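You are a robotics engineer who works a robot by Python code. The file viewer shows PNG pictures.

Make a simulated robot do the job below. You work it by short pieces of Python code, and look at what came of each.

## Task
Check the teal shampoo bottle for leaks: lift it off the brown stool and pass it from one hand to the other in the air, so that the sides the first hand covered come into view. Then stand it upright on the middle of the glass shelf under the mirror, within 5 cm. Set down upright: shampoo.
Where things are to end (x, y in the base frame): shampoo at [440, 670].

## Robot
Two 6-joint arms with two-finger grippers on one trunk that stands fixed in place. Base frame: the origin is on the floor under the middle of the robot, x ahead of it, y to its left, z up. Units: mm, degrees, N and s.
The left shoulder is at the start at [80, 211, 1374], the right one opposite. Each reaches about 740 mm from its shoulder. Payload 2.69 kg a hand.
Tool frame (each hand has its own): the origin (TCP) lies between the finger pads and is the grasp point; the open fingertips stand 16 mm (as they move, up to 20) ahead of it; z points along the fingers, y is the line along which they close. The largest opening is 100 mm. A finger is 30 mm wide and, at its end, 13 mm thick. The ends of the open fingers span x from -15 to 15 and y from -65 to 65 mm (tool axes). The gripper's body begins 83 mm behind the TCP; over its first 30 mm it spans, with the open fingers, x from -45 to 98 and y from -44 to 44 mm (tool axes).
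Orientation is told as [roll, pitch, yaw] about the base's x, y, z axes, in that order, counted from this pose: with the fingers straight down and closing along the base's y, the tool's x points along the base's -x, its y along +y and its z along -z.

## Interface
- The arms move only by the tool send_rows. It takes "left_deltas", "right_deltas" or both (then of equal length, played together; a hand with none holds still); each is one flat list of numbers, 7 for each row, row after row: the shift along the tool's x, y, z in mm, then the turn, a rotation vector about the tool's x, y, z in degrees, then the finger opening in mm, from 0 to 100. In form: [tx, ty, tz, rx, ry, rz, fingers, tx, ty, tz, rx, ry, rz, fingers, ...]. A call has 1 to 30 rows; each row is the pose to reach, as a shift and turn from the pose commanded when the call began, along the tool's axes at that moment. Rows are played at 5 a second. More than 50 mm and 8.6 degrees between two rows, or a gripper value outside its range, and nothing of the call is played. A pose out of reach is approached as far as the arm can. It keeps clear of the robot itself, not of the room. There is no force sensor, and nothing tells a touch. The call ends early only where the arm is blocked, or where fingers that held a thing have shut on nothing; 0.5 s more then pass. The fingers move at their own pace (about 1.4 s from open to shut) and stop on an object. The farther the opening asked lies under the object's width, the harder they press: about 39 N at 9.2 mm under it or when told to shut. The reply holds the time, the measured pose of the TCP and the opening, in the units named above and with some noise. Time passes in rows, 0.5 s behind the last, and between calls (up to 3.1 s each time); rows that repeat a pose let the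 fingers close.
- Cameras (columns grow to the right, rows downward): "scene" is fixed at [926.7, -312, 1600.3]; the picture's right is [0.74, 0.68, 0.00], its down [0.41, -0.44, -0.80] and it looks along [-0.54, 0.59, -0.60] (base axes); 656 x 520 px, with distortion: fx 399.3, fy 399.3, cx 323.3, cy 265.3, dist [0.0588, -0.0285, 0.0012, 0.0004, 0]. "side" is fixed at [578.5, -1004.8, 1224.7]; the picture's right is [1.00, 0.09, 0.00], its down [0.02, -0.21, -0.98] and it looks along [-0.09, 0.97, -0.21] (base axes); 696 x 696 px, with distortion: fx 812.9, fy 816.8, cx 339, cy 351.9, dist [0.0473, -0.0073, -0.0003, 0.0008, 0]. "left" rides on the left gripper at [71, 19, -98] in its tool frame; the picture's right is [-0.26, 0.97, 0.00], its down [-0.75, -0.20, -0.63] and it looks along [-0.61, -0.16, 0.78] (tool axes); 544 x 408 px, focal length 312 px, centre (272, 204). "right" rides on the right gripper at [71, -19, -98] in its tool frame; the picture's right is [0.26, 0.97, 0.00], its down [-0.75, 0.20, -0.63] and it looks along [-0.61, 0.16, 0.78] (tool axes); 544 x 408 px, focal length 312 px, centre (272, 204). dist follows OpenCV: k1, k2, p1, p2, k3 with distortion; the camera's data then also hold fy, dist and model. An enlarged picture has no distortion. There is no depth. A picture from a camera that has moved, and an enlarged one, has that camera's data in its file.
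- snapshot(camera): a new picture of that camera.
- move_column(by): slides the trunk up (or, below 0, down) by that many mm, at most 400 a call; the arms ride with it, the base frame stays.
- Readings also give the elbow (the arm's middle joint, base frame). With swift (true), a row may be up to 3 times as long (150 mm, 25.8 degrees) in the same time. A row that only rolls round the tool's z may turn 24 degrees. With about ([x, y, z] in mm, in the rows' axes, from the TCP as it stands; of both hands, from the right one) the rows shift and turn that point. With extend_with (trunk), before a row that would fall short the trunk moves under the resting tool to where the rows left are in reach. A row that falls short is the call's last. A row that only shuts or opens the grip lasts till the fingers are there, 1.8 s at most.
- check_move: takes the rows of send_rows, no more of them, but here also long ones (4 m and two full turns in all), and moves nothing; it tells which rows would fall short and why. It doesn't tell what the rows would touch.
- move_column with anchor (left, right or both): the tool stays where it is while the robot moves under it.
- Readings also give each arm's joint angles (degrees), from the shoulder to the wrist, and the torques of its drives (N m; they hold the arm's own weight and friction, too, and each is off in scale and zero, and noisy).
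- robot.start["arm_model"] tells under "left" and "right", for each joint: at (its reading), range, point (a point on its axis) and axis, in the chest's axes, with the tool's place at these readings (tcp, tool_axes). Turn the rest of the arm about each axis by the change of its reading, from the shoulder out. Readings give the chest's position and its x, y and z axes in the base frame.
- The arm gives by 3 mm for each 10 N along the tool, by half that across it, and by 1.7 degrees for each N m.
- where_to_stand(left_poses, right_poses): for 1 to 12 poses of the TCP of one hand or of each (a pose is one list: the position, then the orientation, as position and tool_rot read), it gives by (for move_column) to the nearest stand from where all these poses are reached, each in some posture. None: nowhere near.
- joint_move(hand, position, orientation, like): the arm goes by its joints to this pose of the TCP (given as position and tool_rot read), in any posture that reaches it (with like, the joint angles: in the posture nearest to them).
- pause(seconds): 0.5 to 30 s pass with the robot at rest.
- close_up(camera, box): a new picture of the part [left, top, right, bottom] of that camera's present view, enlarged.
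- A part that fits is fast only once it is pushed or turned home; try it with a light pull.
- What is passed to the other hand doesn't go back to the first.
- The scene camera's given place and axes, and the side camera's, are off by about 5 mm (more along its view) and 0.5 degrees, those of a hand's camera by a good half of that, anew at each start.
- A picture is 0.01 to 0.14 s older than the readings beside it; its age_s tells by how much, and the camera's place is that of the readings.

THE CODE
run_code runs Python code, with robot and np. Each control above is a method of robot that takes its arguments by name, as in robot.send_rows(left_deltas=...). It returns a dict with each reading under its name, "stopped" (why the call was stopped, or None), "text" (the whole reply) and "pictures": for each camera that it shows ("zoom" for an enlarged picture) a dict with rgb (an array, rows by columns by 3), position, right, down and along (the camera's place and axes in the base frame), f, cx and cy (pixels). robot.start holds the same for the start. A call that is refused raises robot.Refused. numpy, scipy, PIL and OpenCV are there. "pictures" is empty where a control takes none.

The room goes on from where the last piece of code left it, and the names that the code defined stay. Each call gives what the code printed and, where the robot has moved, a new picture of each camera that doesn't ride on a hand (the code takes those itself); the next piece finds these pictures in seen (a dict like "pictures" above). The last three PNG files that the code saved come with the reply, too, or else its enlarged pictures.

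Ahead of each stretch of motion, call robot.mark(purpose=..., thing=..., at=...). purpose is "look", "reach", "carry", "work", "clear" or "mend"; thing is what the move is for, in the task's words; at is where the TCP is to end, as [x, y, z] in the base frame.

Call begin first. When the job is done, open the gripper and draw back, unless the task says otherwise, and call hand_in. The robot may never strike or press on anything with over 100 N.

Request:
begin()

```text
The code runs in /workdir/runs/start0.
time: 0.0
left_position: [237.9, 298.1, 1335.6]
left_tool_rot: [0.1, 0.0, 0.0]
left_grip_width: 99.8
left_joint angles: [31.3, 107.5, 0.0, 126.7, -56.7, 102.7, -134.8]
left_joint torques: [4.19, 7.52, 0.21, -3.24, 0.8, 0.1, -0.08]
left_elbow: [102.1, 484.3, 1474.4]
right_position: [562.9, -211.9, 1092.7]
right_tool_rot: [-0.1, -0.1, 0.0]
right_grip_width: 99.9
right_joint angles: [53.5, 6.9, 0.0, 64.2, 12.0, -115.1, 13.6]
right_joint torques: [18.88, 3.8, -0.1, 5.48, -0.93, -0.01, 0.08]
right_elbow: [328.6, -202.2, 1224.7]
trunk travel left (down, up): [-930.0, 10.0]
chest position: [-0.7, 0.6, 1371.9]
chest axes: [[1.0, 0.0, -0.0001], [0.0, 1.0, -0.0001], [0.0001, 0.0001, 1.0]]
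at 0 s; pictures: scene, side
```

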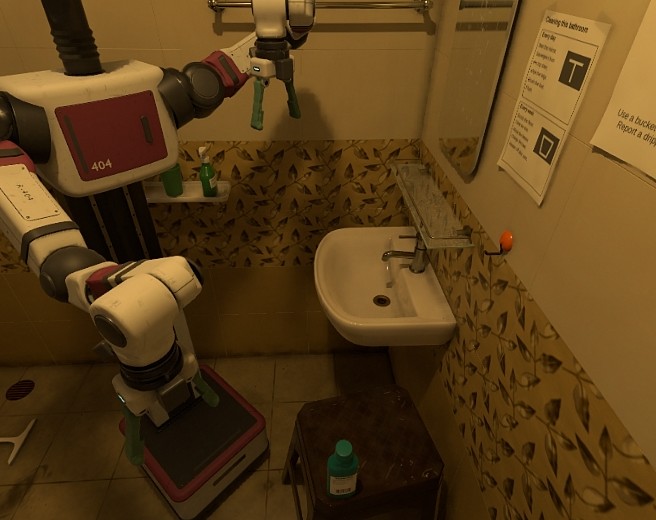

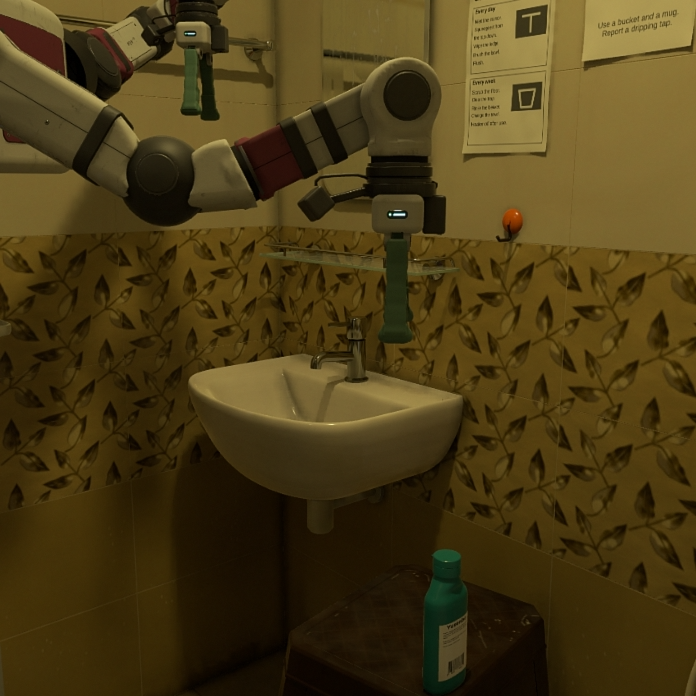

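```python
import json
print(robot.start.keys())
print(json.dumps(robot.start["arm_model"],default=lambda o:np.array(o).tolist()))
for k,v in robot.start['pictures'].items():
    print(k,{a:(b if a!='rgb' else b.shape) for a,b in v.items()})
z1=robot.close_up(camera='scene',box=[290,410,400,520])
z2=robot.close_up(camera='side',box=[370,535,530,695])
z3=robot.close_up(camera='scene',box=[370,140,510,280])
for z in (z1,z2,z3):
    v=z['pictures']['zoom'];print({a:(b if a!='rgb' else b.shape) for a,b in v.items()})
```

```text
dict_keys(['stopped', 'text', 'time', 'left_position', 'left_tool_rot', 'left_grip_width', 'left_joint angles', 'left_joint torques', 'left_elbow', 'right_position', 'right_tool_rot', 'right_grip_width', 'right_joint angles', 'right_joint torques', 'right_elbow', 'trunk travel left (down, up)', 'chest position', 'chest axes', 'pictures', 'arm_model'])
{"left": {"at": [31.28, 107.5, 0.0, 126.67, -56.68, 102.65, -134.82], "range": [[-66.0, 170.0], [-23.0, 147.0], [0.0, 0.0], [2.0, 144.0], [-164.0, 164.0], [-115.0, 115.0], [-172.0, 172.0]], "point": [[69.8, 147.9, 0.1], [79.7, 211.3, 2.7], [79.4, 293.6, 28.6], [102.4, 481.5, 102.7], [168.1, 447.8, 134.0], [237.7, 296.9, 168.9], [237.7, 296.9, 113.9]], "axis": [[0.0, -0.9553, -0.2956], [0.8546, -0.1535, 0.4961], [0.0, 0.0, 0.0], [0.5193, 0.2578, -0.8148], [-0.6872, 0.6927, -0.2188], [0.7098, 0.7044, 0.001], [-0.0005, -0.0009, 1.0]], "slides": [false, false, false, false, false, false, false], "tcp": [237.8, 297.1, -36.1], "tool_axes": [[-1.0, 0.0007, -0.0005], [0.0007, 1.0, 0.0009], [0.0005, 0.0009, -1.0]]}, "right": {"at": [53.5, 6.86, 0.0, 64.15, 12.04, -115.1, 13.6], "range": [[-66.0, 170.0], [-23.0, 147.0], [0.0, 0.0], [2.0, 144.0], [-164.0, 164.0], [-115.0, 115.0], [-172.0, 172.0]], "point": [[69.8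, -148.2, 0.1], [85.1, -210.1, 7.4], [153.3, -210.3, -45.4], [328.9, -204.1, -147.5], [407.7, -190.9, -139.9], [561.9, -212.1, -72.0], [561.9, -212.1, -127.0]], "axis": [[0.0, -0.9554, 0.2954], [-0.5948, -0.2375, -0.768], [0.0, 0.0, 0.0], [0.144, -0.9714, 0.1888], [0.8801, 0.213, 0.4244], [0.2353, -0.9719, -0.0001], [0.0001, 0.0001, -1.0]], "slides": [false, false, false, false, false, false, false], "tcp": [561.9, -212.1, -277.0], "tool_axes": [[-1.0, 0.0, -0.0001], [0.0, 1.0, 0.0001], [0.0001, 0.0001, -1.0]]}}
scene {'position': array([ 926.7, -312. , 1600.3]), 'right': array([0.7355, 0.6775, 0.    ]), 'down': array([ 0.4079, -0.4428, -0.7985]), 'along': array([-0.541 ,  0.5873, -0.602 ]), 'f': 399.3, 'cx': 323.3, 'cy': 265.3, 'fy': 399.3, 'dist': array([ 0.0588, -0.0285,  0.0012,  0.0004,  0.    ]), 'model': 'radial', 'age_s': 0.103, 'rgb': (520, 656, 3)}
right {'position': array([ 490.4, -231.7, 1193.3]), 'right': array([-2.574e-01,  9.663e-01,  5.000e-04]), 'down': array([0.7509, 0.1997, 0.6295]), 'along': array([ 0.6081,  0.1624, -0.777 ]), 'f': 312.1, 'cx': 272.0, 'cy': 204.0, 'age_s': 0.115, 'rgb': (408, 544, 3)}
left {'position': array([ 167.9,  315.5, 1433.7]), 'right': array([0.2579, 0.9662, 0.0021]), 'down': array([ 0.7517, -0.2019,  0.6278]), 'along': array([ 0.6071, -0.1604, -0.7783]), 'f': 312.1, 'cx': 272.0, 'cy': 204.0, 'age_s': 0.103, 'rgb': (408, 544, 3)}
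side {'position': array([  578.5, -1004.8,  1224.7]), 'right': array([0.9956, 0.0935, 0.    ]), 'down': array([ 0.0199, -0.2124, -0.977 ]), 'along': array([-0.0913,  0.9727, -0.2133]), 'f': 812.9, 'cx': 339.0, 'cy': 351.9, 'fy': 816.8, 'dist': array([ 0.0473, -0.0073, -0.0003,  0.0008,  0.    ]), 'model': 'radial', 'age_s': 0.127, 'rgb': (696, 696, 3)}
{'position': array([ 926.7, -312. , 1600.3]), 'right': array([0.7355, 0.6775, 0.    ]), 'down': array([ 0.4079, -0.4428, -0.7985]), 'along': array([-0.541 ,  0.5873, -0.602 ]), 'f': 1957.0, 'cx': 222.7, 'cy': -701.8, 'age_s': 0.103, 'rgb': (521, 656, 3)}
{'position': array([  578.5, -1004.8,  1224.7]), 'right': array([0.9956, 0.0935, 0.    ]), 'down': array([ 0.0199, -0.2124, -0.977 ]), 'along': array([-0.0913,  0.9727, -0.2133]), 'f': 3552.2, 'cx': -134.1, 'cy': -788.6, 'age_s': 0.127, 'rgb': (696, 696, 3)}
{'position': array([ 926.7, -312. , 1600.3]), 'right': array([0.7355, 0.6775, 0.    ]), 'down': array([ 0.4079, -0.4428, -0.7985]), 'along': array([-0.541 ,  0.5873, -0.602 ]), 'f': 1493.2, 'cx': -103.9, 'cy': 466.0, 'age_s': 0.103, 'rgb': (521, 656, 3)}
at 0 s; pictures: 002_zoom.png, 003_zoom.png, 004_zoom.png
```

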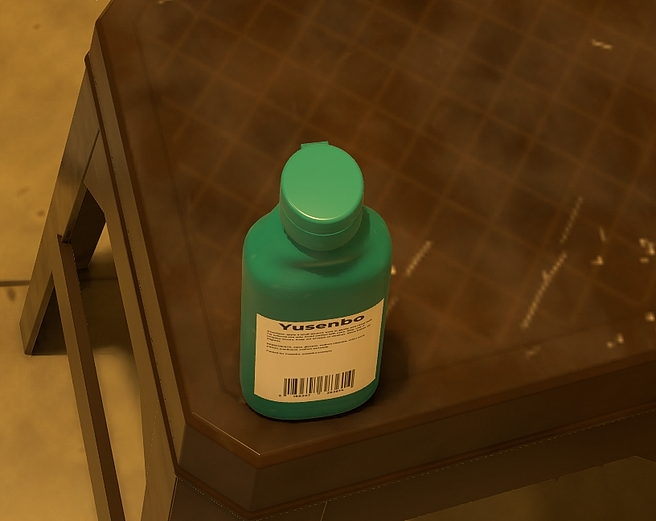

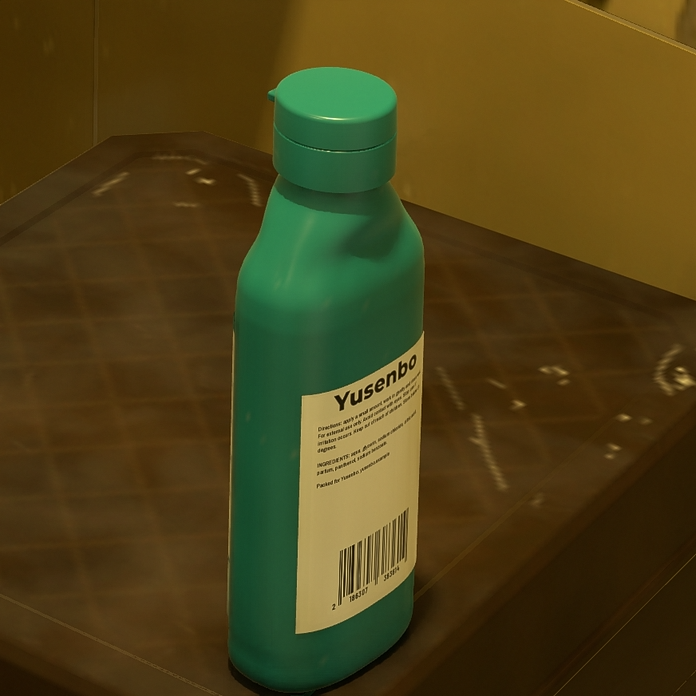

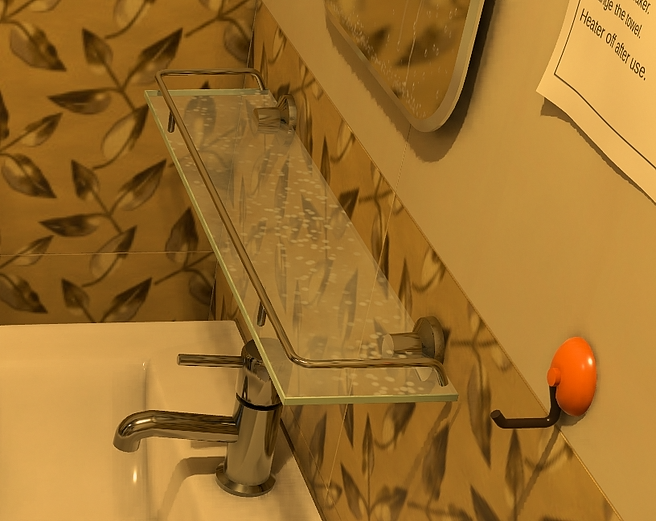

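```python
import cv2
from PIL import Image
from scipy.spatial.transform import Rotation as Rot
np.set_printoptions(precision=2,suppress=True,linewidth=160)
def ray(c,u,v):
    x=(u-c['cx'])/c['f'];y=(v-c['cy'])/c.get('fy',c['f'])
    if 'dist' in c:
        p=cv2.undistortPoints(np.array([[[x,y]]],float),np.eye(3),np.array(c['dist']))[0,0];x,y=p
    d=np.array(c['along'])+x*np.array(c['right'])+y*np.array(c['down'])
    return np.array(c['position'],float),d/np.linalg.norm(d)
def proj(c,P):
    d=np.array(P,float)-c['position'];z=d@c['along'];x=d@c['right']/z;y=d@c['down']/z
    if 'dist' in c:
        k1,k2,p1,p2,k3=c['dist'];r=x*x+y*y;s=1+k1*r+k2*r*r+k3*r**3
        x,y=x*s+2*p1*x*y+p2*(r+2*x*x),y*s+p1*(r+2*y*y)+2*p2*x*y
    return np.array([c['cx']+c['f']*x,c['cy']+c.get('fy',c['f'])*y]).T
def tri(*obs):
    A=np.zeros((3,3));b=np.zeros(3);rs=[ray(*o) for o in obs]
    for o,d in rs:
        M=np.eye(3)-np.outer(d,d);A+=M;b+=M@o
    P=np.linalg.solve(A,b)
    return P,[round(float(np.linalg.norm(np.cross(P-o,d))),1) for o,d in rs]
def onz(c,u,v,z):
    o,d=ray(c,u,v);return o+d*(z-o[2])/d[2]
Z1,Z2,Z3=[z['pictures']['zoom'] for z in (z1,z2,z3)]
print('cap top',tri((Z1,322,182),(Z2,336,93)))
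Z4=robot.close_up(camera='side',box=[250,160,470,380])['pictures']['zoom']
for n in ('left','right'):
    Image.fromarray(robot.start['pictures'][n]['rgb']).save(n+'.png')
Image.fromarray(Z4['rgb']).save('z4.png')
```

```text
cap top (array([628.89,  83.82, 694.03]), [2.9, 2.9])
at 0 s; pictures: left.png, right.png, z4.png
```

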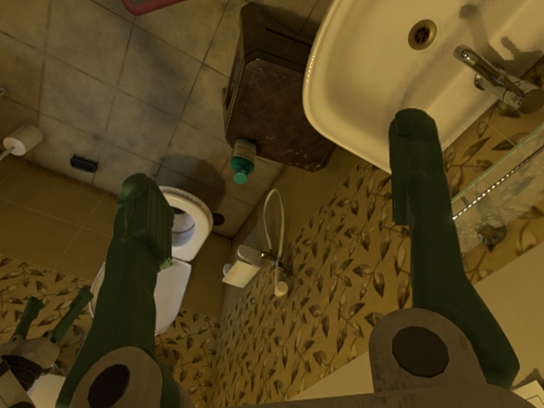

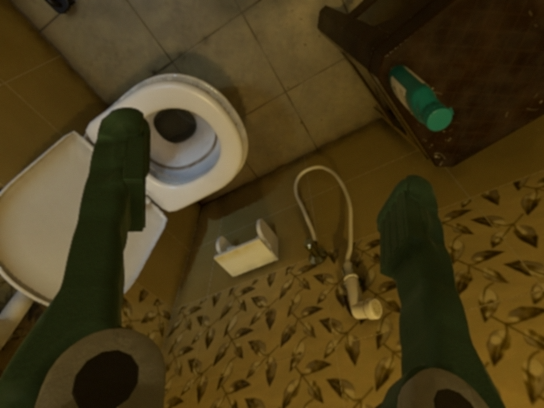

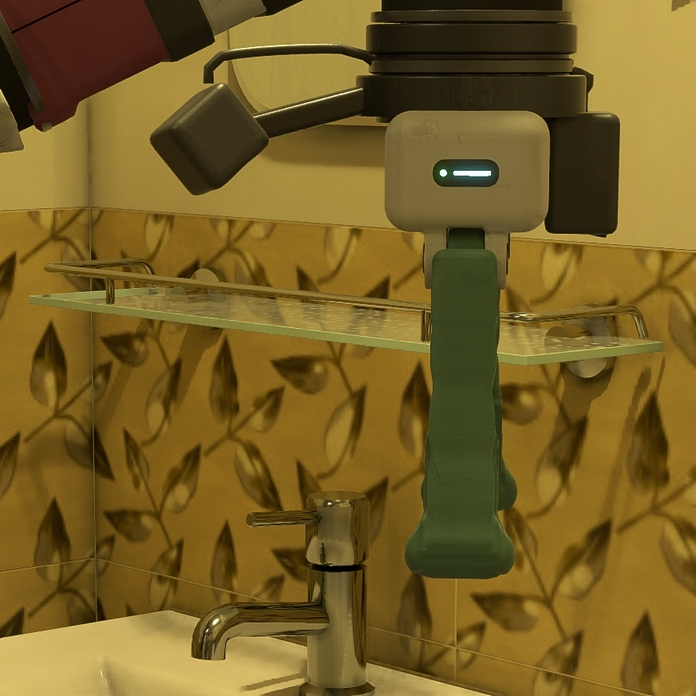

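```python
print('far front',tri((Z3,145,91),(Z4,29,296)))
print('near front',tri((Z3,284,399),(Z4,526,357)))
print('near back',tri((Z3,457,395),(Z4,663,343)))
print('rail post far base',tri((Z3,171,131),(Z4,110,303)))
print('rail post near base',tri((Z3,261,323),(Z4,426,340)))
print('rail far corner',tri((Z3,159,74),(Z4,48,267)))
print('rail near end base',tri((Z3,444,383),(Z4,643,338)))
Z5=robot.close_up(camera='right',box=[370,50,480,140])['pictures']['zoom']
Z6=robot.close_up(camera='left',box=[200,125,290,195])['pictures']['zoom']
Z7=robot.close_up(camera='side',box=[260,456,560,696])['pictures']['zoom']
```

```text
far front (array([ 229.11,  780.9 , 1055.55]), [5.6, 5.6])
near front (array([ 577.2 ,  437.69, 1055.67]), [4.0, 4.0])
near back (array([ 656.81,  517.57, 1055.3 ]), [4.2, 4.2])
rail post far base (array([ 295.73,  724.01, 1056.57]), [5.3, 5.3])
rail post near base (array([ 518.52,  505.23, 1057.33]), [4.3, 4.3])
rail far corner (array([ 243.41,  778.45, 1076.2 ]), [5.7, 5.7])
rail near end base (array([ 645.38,  521.28, 1057.67]), [4.1, 4.1])
at 0 s; pictures: 006_zoom.png, 007_zoom.png, 008_zoom.png
```

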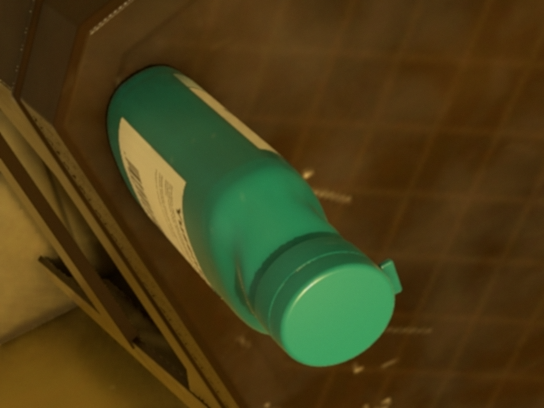

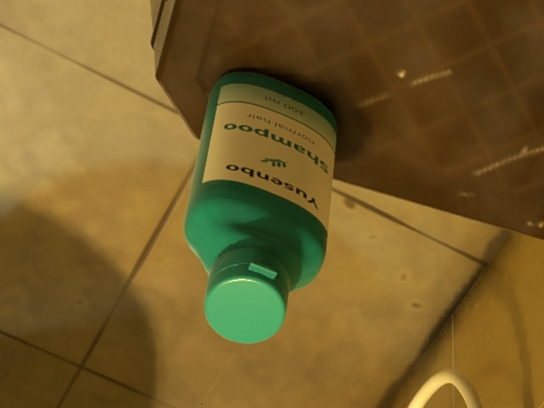

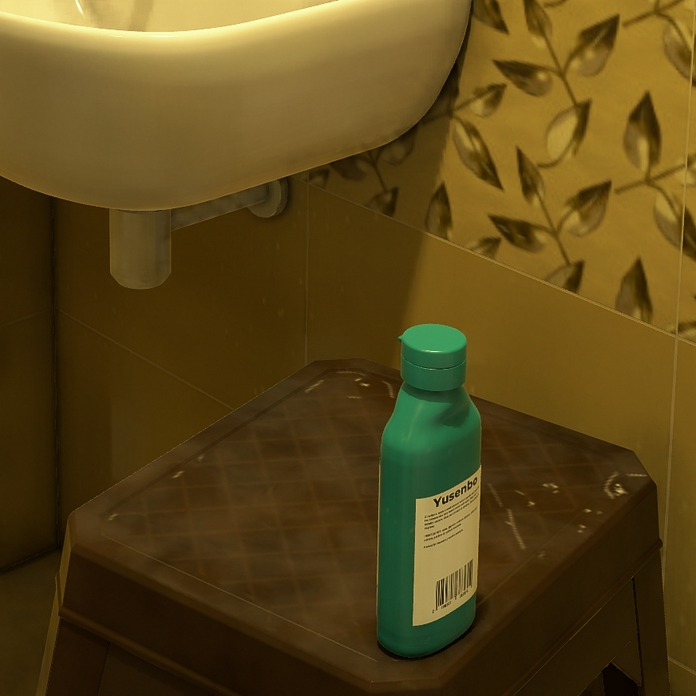

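```python
print(tri((Z1,322,182),(Z2,336,93),(Z5,338,315),(Z6,245,311)))
print(tri((Z5,338,315),(Z6,245,311)))
print('tab',tri((Z1,315,144),(Z2,270,95),(Z5,395,275),(Z6,263,270)))
# back label corners
for n,a,b in [('TL',(256,313),(302,395)),('BL',(254,394),(296,634)),('TR',(384,298),(424,331)),('BR',(375,381),(415,570))]:
    print(n,tri((Z1,*a),(Z2,*b)))
print('TL',tri((Z1,256,313),(Z2,302,395),(Z5,185,181)))
print('BL',tri((Z1,254,394),(Z2,296,634),(Z5,122,117)))
print('bar',tri((Z1,284,379),(Z2,340,550)),tri((Z1,355,369),(Z2,409,508)))
S=robot.start['pictures']
print('stool', tri((Z1,601,44),(Z7,614,491)))
for c,w in((Z1,83),(Z2,122),(Z5,116),(Z6,81)):
    d=np.array([629,84,694])-c['position'];print(w*(d@c['along'])/c['f'])
```

```text
(array([629.98,  94.81, 690.13]), [9.6, 3.3, 5.7, 5.1])
(array([631.27,  99.71, 692.78]), [0.0, 0.0])
tab (array([611.7 , 109.76, 683.12]), [8.6, 4.6, 6.7, 5.7])
TL (array([619.14,  48.57, 604.84]), [3.0, 3.0])
BL (array([619.38,  48.05, 518.21]), [3.0, 3.0])
TR (array([661.02,  98.99, 601.35]), [3.4, 3.4])
BR (array([660.86,  98.66, 511.5 ]), [3.4, 3.4])
TL (array([619.33,  55.06, 603.54]), [6.0, 4.4, 7.5])
BL (array([619.66,  55.2 , 516.01]), [6.5, 4.4, 8.0])
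bar (array([633.42,  55.07, 545.28]), [2.8, 2.8]) (array([657.23,  84.09, 543.96]), [3.2, 3.2])
stool (array([710.03, 287.71, 528.08]), [76.8, 76.8])
39.83402416964742
40.103298586791276
42.92569381494309
39.75741850569026
at 0 s; pictures: none, as the robot has not moved
```

```python
Z8=robot.close_up(camera='scene',box=[295,205,485,355])['pictures']['zoom']
Z9=robot.close_up(camera='side',box=[175,250,475,550])['pictures']['zoom']
Z10=robot.close_up(camera='left',box=[224,0,544,260])['pictures']['zoom']
```

```text
at 0 s; pictures: 009_zoom.png, 010_zoom.png, 011_zoom.png
```

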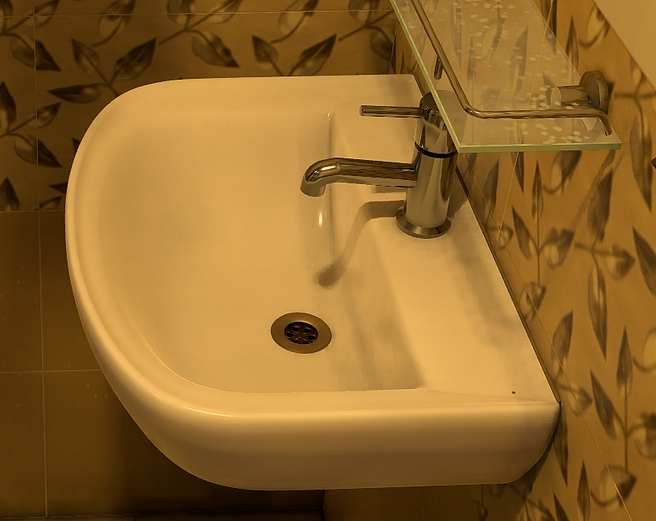

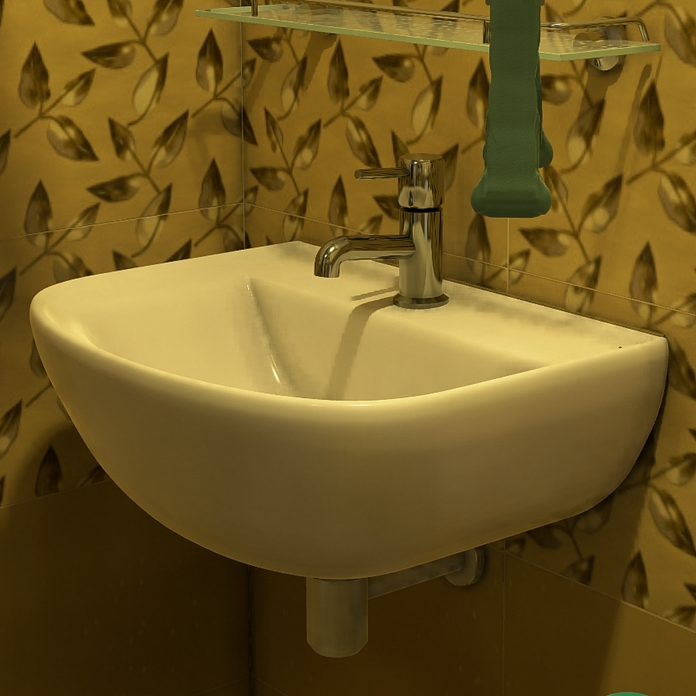

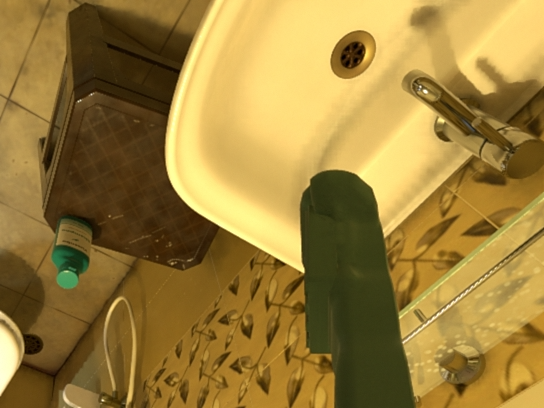

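```python
Z11=robot.close_up(camera='scene',box=[200,0,376,140])['pictures']['zoom']
Z12=robot.close_up(camera='side',box=[125,0,285,160])['pictures']['zoom']
Z13=robot.close_up(camera='scene',box=[80,340,256,480])['pictures']['zoom']
```

```text
at 0 s; pictures: 012_zoom.png, 013_zoom.png, 014_zoom.png
```

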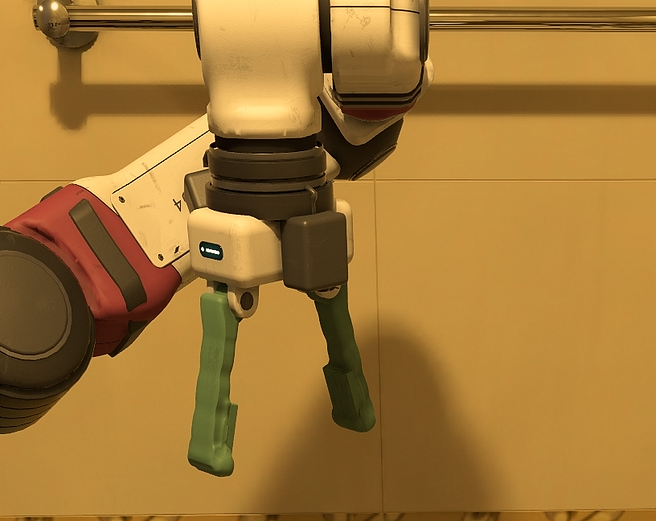

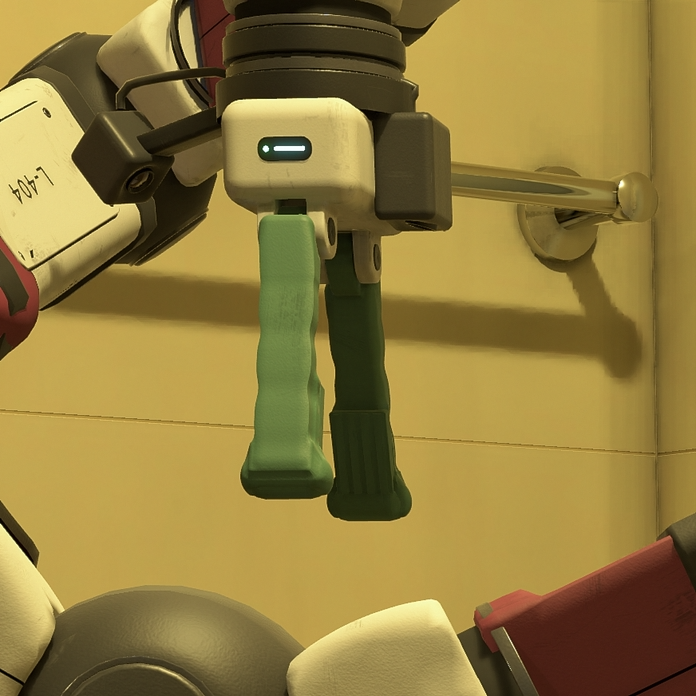

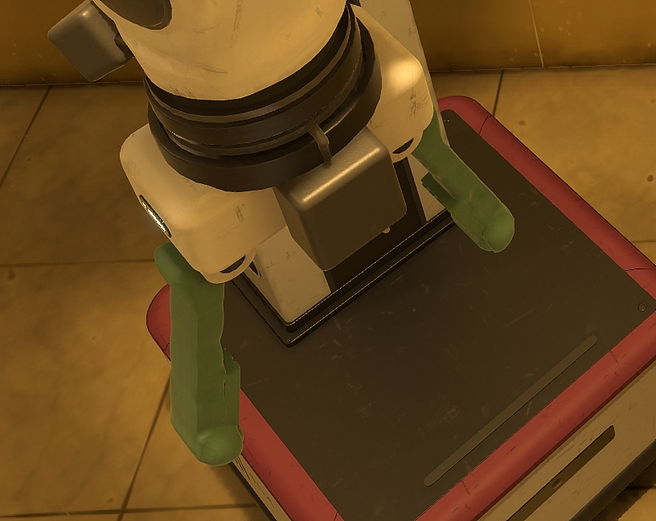

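```python
from scipy.optimize import least_squares
camof={id(Z1):'scene',id(Z3):'scene',id(Z8):'scene',id(Z11):'scene',id(Z13):'scene',id(Z2):'side',id(Z4):'side',id(Z7):'side',id(Z9):'side',id(Z12):'side',id(Z5):'right',id(Z6):'left',id(Z10):'left'}
pts={
'cap':[(Z1,322,182),(Z2,336,93),(Z5,338,315),(Z6,245,311)],
'TL':[(Z1,256,313),(Z2,302,395),(Z5,185,181)],
'BL':[(Z1,254,394),(Z2,296,634),(Z5,122,117)],
'TR':[(Z1,384,298),(Z2,424,331)],
'BR':[(Z1,375,381),(Z2,415,570)],
'ff':[(Z3,145,91),(Z4,29,296)],'nf':[(Z3,284,399),(Z4,526,357)],'nb':[(Z3,457,395),(Z4,663,343)],
'p1':[(Z3,171,131),(Z4,110,303)],'p2':[(Z3,261,323),(Z4,426,340),(Z10,416,311)],
'dot':[(Z8,514,392.5),(Z9,620,347)],
'drain':[(Z8,301,332),(Z10,353,54)],
'sinkfar':[(Z8,413,74),(Z9,299,241)],'sinknear':[(Z8,559,403),(Z9,666,337)],
'lever':[(Z8,361,110),(Z9,357,174)],
'taptop':[(Z9,422,156),(Z10,526,159)],
'Lled':[(Z11,203,249),(Z12,266,149)],
}
known={'l-':((237.9,240,1320.5),[(Z11,211,470),(Z12,287,495)]),'l+':((237.9,356,1320.5),[(Z11,354,425),(Z12,370,517)]),
'r-':((562.9,-270,1077.5),[(Z4,460,576),(Z13,210,448)]),'r+':((562.9,-154,1077.5),[(Z13,490,235)])}
names=['scene','side','left','right']
def corr(c,p):
    R=Rot.from_rotvec(np.radians(p[3:])).as_matrix();d=dict(c)
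    d['position']=c['position']+p[:3]
    for k in('right','down','along'):d[k]=R@c[k]
    return d
allp={**pts,**{k:v[1] for k,v in known.items()}}
x0=np.concatenate([np.zeros(24)]+[known[k][0] if k in known else tri(*v)[0] for k,v in allp.items()])
def res(x):
    r=[];cp={n:x[6*i:6*i+6] for i,n in enumerate(names)}
    for n in names:
        s=(5,.4) if n in('scene','side') else (2.5,.25)
        r+=list(cp[n][:3]/s[0])+list(cp[n][3:]/s[1])
    for i,(k,v) in enumerate(allp.items()):
        P=x[24+3*i:27+3*i]
        for c,u,w in v:r+=list((proj(corr(c,cp[camof[id(c)]]),P)-[u,w])/1.5)
        if k in known:r+=list((P-known[k][0])/2.0)
    return np.array(r)
sol=least_squares(res,x0,loss='soft_l1')
CP={n:sol.x[6*i:6*i+6] for i,n in enumerate(names)};print(CP,sol.cost)
PT={k:sol.x[24+3*i:27+3*i] for i,k in enumerate(allp)}
for k,v in PT.items():print(k,v)
C=lambda c,n=None:corr(c,CP[n or camof[id(c)]])
zs=PT['dot'][2]
print('sink rim',[onz(C(Z8),u,v,zs-8).round() for u,v in[(170,80),(100,115),(66,210),(85,320),(130,395),(200,420),(400,415)]])
print('base',[onz(C(Z1),u,v,495).round() for u,v in[(247,403),(290,420),(340,416),(372,398)]],[onz(C(Z2),u,v,495).round() for u,v in[(232,665),(290,692),(360,675),(410,630)]],[onz(C(Z5),u,v,495).round() for u,v in[(112,100),(135,72),(165,66)]])
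```

```text
{'scene': array([-0.49,  2.95,  5.47,  0.26, -0.19, -0.44]), 'side': array([ 2.95, -1.75, -0.55,  0.41,  0.24,  0.15]), 'left': array([-0.75,  0.21,  1.57, -0.07,  0.02, -0.16]), 'right': array([-0.19, -0.43, -0.14, -0.05,  0.11, -0.02])} 8.26330030155027
cap [629.75  97.49 694.05]
TL [619.75  61.95 604.02]
BL [619.92  62.15 516.44]
TR [662.2  112.71 600.75]
BR [661.89 113.05 509.89]
ff [ 226.08  804.36 1062.39]
nf [ 578.67  451.92 1061.44]
nb [ 659.14  532.38 1061.37]
p1 [ 293.81  745.58 1063.23]
p2 [ 520.    518.53 1063.97]
dot [633.04 523.18 810.37]
drain [386.01 594.71 677.87]
sinkfar [313.8  880.44 819.55]
sinknear [669.8  526.4  819.53]
lever [403.2  620.01 936.27]
taptop [455.77 670.16 944.55]
Lled [ 232.34  252.07 1434.16]
l- [ 238.2   239.5  1319.37]
l+ [ 237.99  355.32 1319.77]
r- [ 562.25 -270.25 1077.84]
r+ [ 563.41 -152.13 1077.56]
sink rim [array([111., 714., 802.]), array([101., 610., 802.]), array([190., 464., 802.]), array([311., 359., 802.]), array([400., 316., 802.]), array([460., 333., 802.]), array([576., 446., 802.])]
base [array([614.,  63., 495.]), array([637.,  72., 495.]), array([656.,  92., 495.]), array([663., 111., 495.])] [array([599.,  75., 495.]), array([618.,  62., 495.]), array([642.,  73., 495.]), array([660., 100., 495.])] [array([618.,  63., 495.]), array([604.,  68., 495.]), array([598.,  80., 495.])]
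at 0 s; pictures: none, as the robot has not moved
```

```python
base_obs=[(Z1,247,403),(Z1,290,420),(Z1,340,416),(Z1,372,398),(Z2,232,665),(Z2,290,692),(Z2,360,675),(Z2,410,630),(Z5,112,100),(Z5,135,72),(Z5,165,66),(Z6,222,75),(Z6,240,68),(Z6,280,76),(Z6,320,98),(Z6,335,118)]
def rb(x):
    cx,cy,z,a,b,psi,n=x;r=[]
    w=np.array([np.cos(np.radians(psi)),np.sin(np.radians(psi))]);t=np.array([w[1],-w[0]])
    for c,u,v in base_obs:
        d=onz(C(c),u,v,z)[:2]-[cx,cy];s=(abs(d@w/a)**n+abs(d@t/b)**n)**(1/n)
        r.append(np.linalg.norm(d)*(1-1/s))
    return r+[(cx-629.75),(cy-97.5),(psi-50.2)]
s=least_squares(rb,[630,97,492,39,21,50,3]);print(s.x,s.fun)
AM=robot.start['arm_model']
def fk(h,q,chest):
    m=AM[h];R=np.eye(3);t=np.zeros(3);P=[]
    for i in range(7):
        p=np.array(m['point'][i]);a=np.array(m['axis'][i]);P.append(R@p+t+chest)
        if i==2:continue
        Ri=Rot.from_rotvec(a/np.linalg.norm(a)*np.radians(q[i]-m['at'][i])).as_matrix()
        t=t+R@(p-Ri@p);R=R@Ri
    return R@np.array(m['tcp'])+t+chest,R@np.array(m['tool_axes']).T,P
idx=[0,1,3,4,5,6]
def ik(h,p,R,cz,q0):
    rg=np.array(AM[h]['range'])[idx];chest=np.array([0,0,cz])
    def f(x):
        q=np.zeros(7);q[idx]=x;a,b,_=fk(h,q,chest)
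        return np.r_[a-p,200*Rot.from_matrix(b@R.T).as_rotvec()]
    s=least_squares(f,np.clip(np.array(q0)[idx],rg[:,0]+.01,rg[:,1]-.01),bounds=(rg[:,0],rg[:,1]),max_nfev=60)
    q=np.zeros(7);q[idx]=s.x;return q,np.linalg.norm(s.fun)
def allik(h,p,R,cz,n=14):
    rg=np.array(AM[h]['range']);out=[];rng=np.random.default_rng(0)
    for i in range(n):
        q,e=ik(h,np.array(p,float),R,cz,rng.uniform(rg[:,0],rg[:,1]))
        if e<1 and not any(np.abs(q-o).max()<3 for o in out):out.append(q)
    return out
def ori(head,down,camup=True):
    h,d=np.radians([head,down]);z=np.array([np.cos(h)*np.cos(d),np.sin(h)*np.cos(d),-np.sin(d)])
    x=np.array([np.cos(h)*np.sin(d),np.sin(h)*np.sin(d),np.cos(d)])*(1 if camup else -1)
    return np.c_[x,np.cross(z,x),z]
R0=np.diag([-1.,1,-1])
def rpy2R(r):return Rot.from_euler('xyz',r,degrees=True).as_matrix()@R0
def R2rpy(R):return Rot.from_matrix(R@R0.T).as_euler('xyz',degrees=True)
def show(h,p,R,cz):
    o=allik(h,p,R,cz)
    for q in o:print('   ',q.round(),'elbow',fk(h,q,np.array([0,0,cz]))[2][3].round())
for cz in(972,900):
  for dn in(15,30):
    print('R grasp',cz,dn);show('right',[630,97,615],ori(50,dn,False),cz)
for cz in(1372,1280):
  for dn in (0,20):
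    print('L place',cz,dn);show('left',[442,669,1130],ori(45,dn),cz)
```

```text
[629.61  98.1  493.27  38.55  23.99  49.66   2.23] [ 0.29 -1.16 -0.07  0.64 -0.43 -0.29  0.33  0.1   0.06  0.43 -0.7  -0.15  1.12  0.21 -0.11 -0.28 -0.14  0.6  -0.54]
R grasp 972 15
R grasp 972 30
    [ 67. -12.   0.   7.  67. -24. -73.] elbow [329. -95. 873.]
    [ 54. -15.   0.  31.  40. -31. -51.] elbow [ 297. -100.  817.]
R grasp 900 15
    [ 45. -10.   0.  30. -92.  29.  80.] elbow [ 283. -133.  712.]
    [ 42. -16.   0.  59.  43. -38. -53.] elbow [ 263. -109.  704.]
R grasp 900 30
    [  49.   -6.    0.   37. -131.   39.  121.] elbow [ 302. -145.  728.]
    [ 47. -18.   0.  57.  23. -49. -35.] elbow [276. -94. 724.]
L place 1372 0
    [ -3.  52.   0.  59. -80. -28. -39.] elbow [  85.  438. 1193.]
    [ -5.  61.   0.  84. 142.  39. 102.] elbow [  79.  463. 1230.]
L place 1372 20
    [  -4.   55.    0.   79.  -14.  -35. -101.] elbow [  79.  448. 1205.]
L place 1280 0
    [ -8.  62.   0.  79. -46. -35. -67.] elbow [  65.  466. 1142.]
    [ -9.  79.   0.  94. 161.  47. 101.] elbow [  72.  496. 1224.]
L place 1280 20
    [  -9.   92.    0.   86. -156.   39.   78.] elbow [  82.  501. 1285.]
    [ -9.  72.   0.  93.   2. -45. -99.] elbow [  67.  486. 1189.]
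at 0 s; pictures: none, as the robot has not moved
```

```python
for psi,P in[(50,(480,60)),(65,(470,60)),(80,(470,60))]:
  for dz in(-150,-250):
    print('psi',psi,P,dz)
    print(' R');show('right',[*P,1280+dz],ori(psi,30,False),1280)
    for dn in(0,15):
        print(' L',dn);show('left',[*P,1280+dz-55],ori(psi-90,dn),1280)
```

```text
psi 50 (480, 60) -150
 R
    [  29.  -13.    0.  113. -155.   90.  152.] elbow [ 226. -135. 1046.]
 L 0
    [   1.   -1.    0.  103. -107.   42.  -69.] elbow [101. 208. 993.]
 L 15
    [   7.    7.    0.  114. -131.   56.  -36.] elbow [ 135.  245. 1000.]
psi 50 (480, 60) -250
 R
    [  14.  -16.    0.  103. -154.   73.  134.] elbow [ 160. -127. 1018.]
 L 0
    [  -2.   -6.    0.   81.  -83.   41. -107.] elbow [ 87. 183. 993.]
 L 15
    [  -1.   -0.    0.   93. -116.   44.  -69.] elbow [ 94. 211. 992.]
psi 65 (470, 60) -150
 R
    [  34.   -5.    0.  104. -137.   91.  146.] elbow [ 251. -170. 1054.]
 L 0
    [  -8.  -14.    0.  110. -122.   34.  -69.] elbow [  58.  141. 1000.]
 L 15
    [  -1.   -7.    0.  124. -153.   56.  -30.] elbow [ 93. 177. 994.]
psi 65 (470, 60) -250
 R
    [  20.   -9.    0.   95. -138.   79.  127.] elbow [ 192. -161. 1021.]
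 L 0
    [ -11.  -18.    0.   86.  -83.   30. -118.] elbow [  50.  123. 1006.]
 L 15
    [  -9.  -11.    0.  101. -132.   34.  -62.] elbow [ 54. 159. 996.]
psi 80 (470, 60) -150
 R
    [  39.    0.    0.   91. -123.   92.  134.] elbow [ 278. -188. 1073.]
    [  38.  -16.    0.  113.   43. -109.  -33.] elbow [ 250. -110. 1072.]
 L 0
 L 15
psi 80 (470, 60) -250
 R
    [  28.   -3.    0.   82. -126.   84.  116.] elbow [ 231. -182. 1038.]
    [ 27. -19.   0. 104.  39. -99. -51.] elbow [ 207. -108. 1045.]
 L 0
 L 15
    [ -15.  -23.    0.  103. -147.   23.  -58.] elbow [  36.  100. 1016.]
at 0 s; pictures: none, as the robot has not moved
```

```python
def jac(h,q):
    a,b,_=fk(h,q,np.zeros(3));J=[]
    for i in idx:
        d=np.array(q,float);d[i]+=.01;a2,b2,_=fk(h,d,np.zeros(3))
        J.append(np.r_[(a2-a)/300,Rot.from_matrix(b2@b.T).as_rotvec()]/np.radians(.01))
    J=np.array(J).T;return np.sign(np.linalg.det(J))*np.linalg.svd(J)[1][-1]
qL0=np.array(robot.start['left_joint angles']);qR0=np.array(robot.start['right_joint angles'])
print('start',jac('left',qL0),jac('right',qR0))
for dn in(25,30,35,40,45):
    q,e=ik('right',np.array([629.7,98,613]),ori(50,dn,False),972,[47,-18,0,57,23,-49,-35]);print(dn,q.round(),round(e,1),round(jac('right',q),3))
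for psi,P in[(50,(500,-20)),(55,(500,0)),(60,(500,20)),(60,(520,40))]:
  for dz in(-150,-220):
    q,e=ik('right',np.array([*P,1280+dz]),ori(psi,35,False),1280,[38,-16,0,100,30,-99,-33]);print(psi,P,dz,'R',q.round(),round(e,1),round(jac('right',q),3))
    q,e=ik('left',np.array([*P,1280+dz-48]),ori(psi-90,10),1280,[7,7,0,114,-131,56,-36]);print('          L',q.round(),round(e,1),round(jac('left',q),3))
for cz in(1372,1300,1230,1160):
    for q in allik('left',[442,669,1135],ori(45,10),cz):print(cz,q.round(),round(jac('left',q),3),fk('left',q,np.array([0,0,cz]))[2][3].round())
sc=C(S['scene'],'scene');sd=C(S['side'],'side')
print('corner',tri((sc,420,140),(sd,278,226)),'whiteshelf',tri((sc,229,190),(sd,9,326)),'towel',tri((sc,428,5),(sd,270,45)))
print('mirror low',tri((sc,470,181),(sd,425,213)))
print(robot.where_to_stand(right_poses=[[629.7,98,613,*R2rpy(ori(50,35,False))]])['text'])
```

```text
start 0.04514165014093065 -0.270677763991109
25 [ 53. -14.   0.  30.  53. -28. -63.] 0.0 -0.05
30 [ 54. -15.   0.  29.  41. -30. -52.] 0.0 -0.062
35 [ 58. -15.   0.  25.  35. -32. -46.] 0.0 -0.045
40 [ 64. -16.   0.  17.  33. -31. -41.] 1.8 0.0
45 [ 66. -17.   0.  16.  26. -35. -35.] 6.2 0.0
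50 (500, -20) -150 R [  34.  -19.    0.  123.   17. -109.  -23.] 0.0 -0.259
          L [   8.  -13.    0.  106. -139.   52.  -50.] 0.0 -0.273
50 (500, -20) -220 R [ 24. -22.   0. 118.  15. -98. -34.] 0.0 -0.296
          L [   3.  -15.    0.   91. -125.   42.  -72.] 0.0 -0.216
55 (500, 0) -150 R [  36.  -19.    0.  120.   20. -109.  -25.] 0.0 -0.27
          L [   6.  -13.    0.  109. -142.   50.  -46.] 0.0 -0.261
55 (500, 0) -220 R [ 26. -22.   0. 115.  18. -98. -36.] 0.0 -0.305
          L [   1.  -14.    0.   94. -127.   39.  -69.] 0.0 -0.199
60 (500, 20) -150 R [  38.  -20.    0.  117.   23. -108.  -27.] 0.0 -0.283
          L [   4.  -12.    0.  112. -146.   49.  -41.] 0.0 -0.251
60 (500, 20) -220 R [ 28. -22.   0. 112.  20. -99. -38.] 0.0 -0.315
          L [  -1.  -14.    0.   97. -130.   35.  -65.] 0.0 -0.18
60 (520, 40) -150 R [  41.  -20.    0.  110.   21. -103.  -27.] 0.0 -0.318
          L [   9.   -4.    0.  109. -144.   47.  -36.] 0.0 -0.253
60 (520, 40) -220 R [ 32. -22.   0. 104.  20. -94. -37.] 0.0 -0.343
          L [   4.   -7.    0.   94. -127.   34.  -61.] 0.0 -0.173
1372 [ -5.  53.   0.  70. -44. -27. -74.] 0.145 [  77.  441. 1196.]
1300 [ -8.  63.   0.  85. -23. -37. -86.] 0.235 [  65.  469. 1169.]
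1230 [-14.  79.   0.  93. -10. -43. -82.] 0.166 [  59.  495. 1172.]
corner (array([ 247.28,  943.18, 1115.32]), [1.9, 1.9]) whiteshelf (array([-175.7 ,  422.58,  964.8 ]), [5.5, 5.5]) towel (array([ 251.44,  860.51, 1508.41]), [1.7, 1.7])
mirror low (array([ 585.27,  619.56, 1167.5 ]), [11.3, 11.3])
by: -600.0
at 0 s; pictures: scene, side
```

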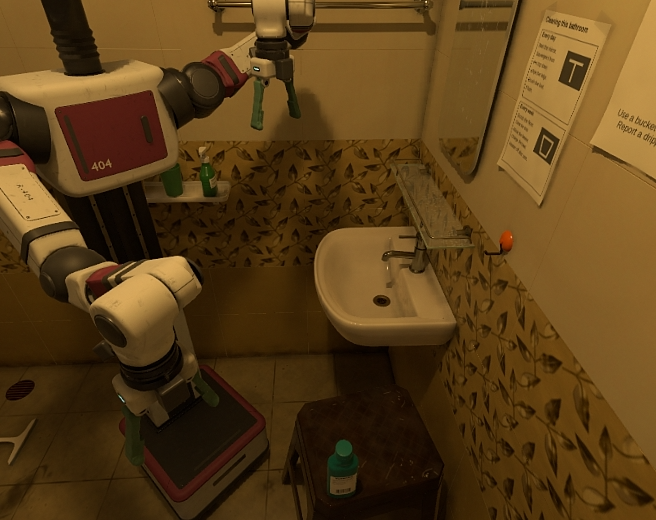

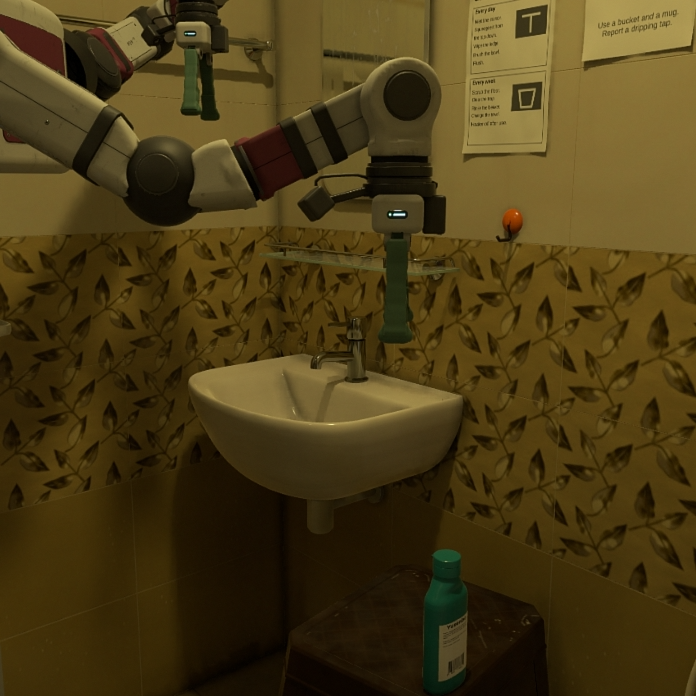

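```python
from scipy.spatial.transform import Slerp
cmd={h:(np.array(robot.start[h+'_position'],float),rpy2R(robot.start[h+'_tool_rot'])) for h in('left','right')}
def rows(h,poses,grip):
    p0,Rc=cmd[h];out=[]
    g=grip if np.ndim(grip) else [grip]*len(poses)
    for (p,R),gg in zip(poses,g):
        out+=list(Rc.T@(np.array(p)-p0))+list(np.degrees(Rot.from_matrix(Rc.T@R).as_rotvec()))+[gg]
    return [float(x) for x in out]
def line(a,b,n,ease=True):
    s=np.arange(1,n+1)/n
    if ease:s=.35*s+.65*(3*s*s-2*s**3)
    sl=Slerp([0,1],Rot.from_matrix([a[1],b[1]]))
    return [(np.array(a[0])*(1-t)+np.array(b[0])*t,sl(min(t,1)).as_matrix()) for t in s]
def track(h,poses,q,cz,every=1):
    for i,(p,R) in enumerate(poses):
        q,e=ik(h,p,R,cz,q)
        if i%every==0 or i==len(poses)-1:print(p.round(),q.round(),round(e,1),round(jac(h,q),3),'el',fk(h,q,np.array([0,0,cz]))[2][3].round())
    return q
G=np.array([629.7,98,613.]);RG=ori(50,28,False)
for d in(400,460):
    up=np.array([0,0,d]);pre=(G+up-RG[:,2]*95,RG)
    path=line(cmd['right'],pre,12)+line(pre,(G+up,RG),4)
    track('right',path,qR0,1372,2)
    print(robot.check_move(right_deltas=rows('right',path,100))['text'])
```

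```text
[ 563. -202. 1091.] [  52.    6.    0.   67.   11. -114.   12.] 0.0 -0.289 el [ 323. -200. 1216.]
[ 565. -165. 1086.] [  46.    1.    0.   77.   10. -109.    8.] 0.0 -0.35 el [ 302. -185. 1191.]
[ 568. -116. 1079.] [  40.   -5.    0.   86.    8. -100.   -1.] 0.0 -0.396 el [ 273. -161. 1165.]
[ 571.  -62. 1071.] [ 33. -12.   0.  89.   9. -86. -13.] 0.0 -0.405 el [ 242. -137. 1148.]
[ 573.  -13. 1064.] [ 29. -16.   0.  88.  14. -72. -27.] 0.0 -0.396 el [ 221. -121. 1139.]
[ 575.   23. 1059.] [ 28. -17.   0.  84.  23. -63. -39.] 0.0 -0.364 el [ 214. -116. 1138.]
[ 586.   46. 1049.] [ 31. -17.   0.  76.  26. -56. -44.] 0.0 -0.324 el [ 224. -113. 1144.]
[ 620.   86. 1021.] [ 44. -16.   0.  47.  34. -38. -48.] 0.0 -0.169 el [ 271. -107. 1184.]
[ 630.   98. 1013.] [ 54. -14.   0.  30.  45. -30. -56.] 0.0 -0.06 el [ 298. -102. 1217.]
right hand would fall short: row 8, 9, 10, 11, 12, 13, 14, 15, 16 (row 8: the arm would meet the robot's body; short by 22.0 mm and 7.0 degrees; another posture of the arm reaches the last pose; with extend_with the robot looks for a place from which the rows are in reach)
[ 563. -202. 1094.] [  52.    6.    0.   67.   12. -114.   13.] 0.0 -0.291 el [ 324. -200. 1217.]
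[ 565. -165. 1097.] [  47.    1.    0.   78.   10. -111.    8.] 0.0 -0.355 el [ 306. -186. 1195.]
[ 568. -116. 1102.] [  42.   -5.    0.   88.    9. -104.    1.] 0.0 -0.4 el [ 281. -162. 1172.]
[ 571.  -62. 1108.] [ 37. -11.   0.  94.   9. -93. -11.] 0.0 -0.398 el [ 254. -136. 1157.]
[ 573.  -13. 1113.] [ 33. -16.   0.  94.  13. -81. -23.] 0.0 -0.395 el [ 233. -117. 1149.]
[ 575.   23. 1117.] [ 31. -18.   0.  92.  19. -73. -33.] 0.0 -0.387 el [ 224. -108. 1147.]
[ 586.   46. 1109.] [ 33. -19.   0.  86.  22. -66. -37.] 0.0 -0.37 el [ 230. -105. 1152.]
[ 620.   86. 1081.] [ 42. -18.   0.  63.  24. -50. -38.] 0.0 -0.274 el [ 261.  -99. 1179.]
[ 630.   98. 1073.] [ 47. -17.   0.  54.  27. -45. -39.] 0.0 -0.222 el [ 274.  -97. 1193.]
right hand would fall short: row 8, 9, 10, 11, 12, 13, 14, 15, 16 (row 8: the arm would meet the robot's body; short by 13.0 mm and 4.0 degrees; another posture of the arm reaches the last pose; with extend_with the robot looks for a place from which the rows are in reach)
at 0 s; pictures: scene, side
```

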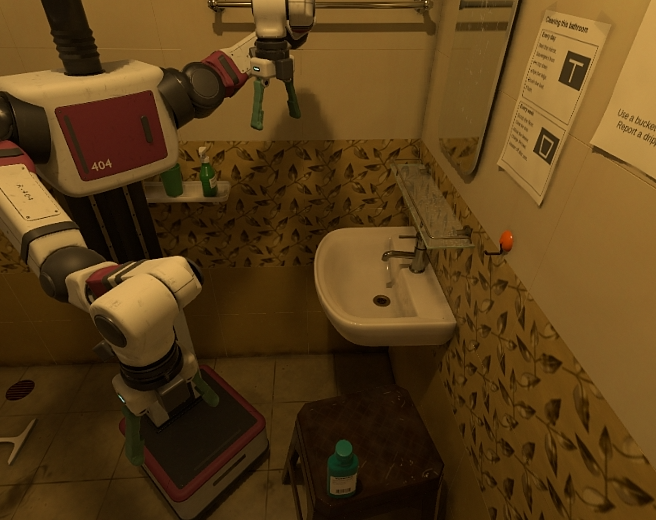

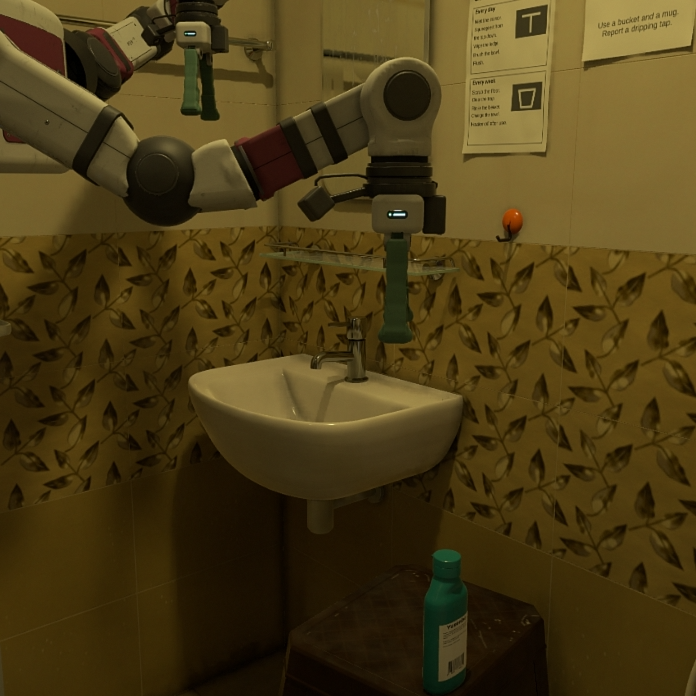

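```python
import re
CH=np.array([0,0,1371.9])
def jpath(h,qa,qb,n,ch,ease=False):
    s=np.arange(1,n+1)/n
    if ease:s=.35*s+.65*(3*s*s-2*s**3)
    return [fk(h,np.array(qa)*(1-t)+np.array(qb)*t,ch)[:2] for t in s]
for j1 in(0,15,30,45,55,65,80):
    qa=np.array([j1,10,0,80,20,-70,0.]);qb=qa.copy();qb[1]=-22
    path=jpath('right',qR0,qa,12,CH)+jpath('right',qa,qb,16,CH)
    t=robot.check_move(right_deltas=rows('right',path,100))['text']
    m=re.search(r'row (\d+)',t);print(j1,10-2*(int(m.group(1))-12) if m else None,t[t.find('('):][:90] if m else t)
for cz in(972,920,870,820,772):
  for dn in(15,30):
    print(cz,dn)
    for q in allik('right',G,ori(50,dn,False),cz,20):print('    ',q.round(),round(jac('right',q),3))
```

```text
0 -12 (row 23: the arm would meet the robot's body; short by 12.0 mm and 1.0 degrees; another po
15 -10 (row 22: the arm would meet the robot's body; short by 5.0 mm and 0.0 degrees; another pos
30 -12 (row 23: the arm would meet the robot's body; short by 6.0 mm and 1.0 degrees; another pos
45 -16 (row 25: the arm would meet the robot's body; short by 19.0 mm and 2.0 degrees; another po
55 -16 (row 25: the arm would meet the robot's body; short by 8.0 mm and 1.0 degrees; another pos
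65 -18 (row 26: the arm would meet the robot's body; short by 19.0 mm and 2.0 degrees; another po
80 -18 (row 26: the arm would meet the robot's body; short by 20.0 mm and 2.0 degrees; another po
972 15
972 30
     [ 66. -12.   0.   9.  65. -24. -71.] 0.048
     [ 54. -15.   0.  29.  41. -30. -52.] -0.062
920 15
     [ 47. -11.   0.  20. -77.  28.  65.] 0.079
     [ 43. -15.   0.  53.  50. -34. -60.] -0.154
920 30
     [  50.   -7.    0.   29. -123.   34.  112.] 0.107
     [ 48. -17.   0.  51.  26. -44. -38.] -0.209
870 15
     [  44.   -9.    0.   39. -105.   32.   96.] 0.129
     [ 41. -17.   0.  65.  37. -42. -47.] -0.239
870 30
     [  50.   -6.    0.   45. -136.   44.  129.] 0.181
     [ 48. -18.   0.  62.  21. -54. -32.] -0.275
820 15
     [  45.   -7.    0.   51. -121.   38.  117.] 0.173
     [ 43. -18.   0.  73.  30. -49. -38.] -0.297
820 30
     [  52.   -5.    0.   54. -141.   53.  139.] 0.23
     [ 51. -18.   0.  69.  18. -62. -27.] -0.313
772 15
     [  47.   -5.    0.   60. -129.   44.  130.] 0.212
     [ 46. -18.   0.  79.  26. -56. -31.] -0.333
772 30
     [  56.   -3.    0.   59. -143.   60.  146.] 0.26
     [ 55. -18.   0.  73.  18. -69. -22.] -0.333
at 0 s; pictures: scene, side
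```

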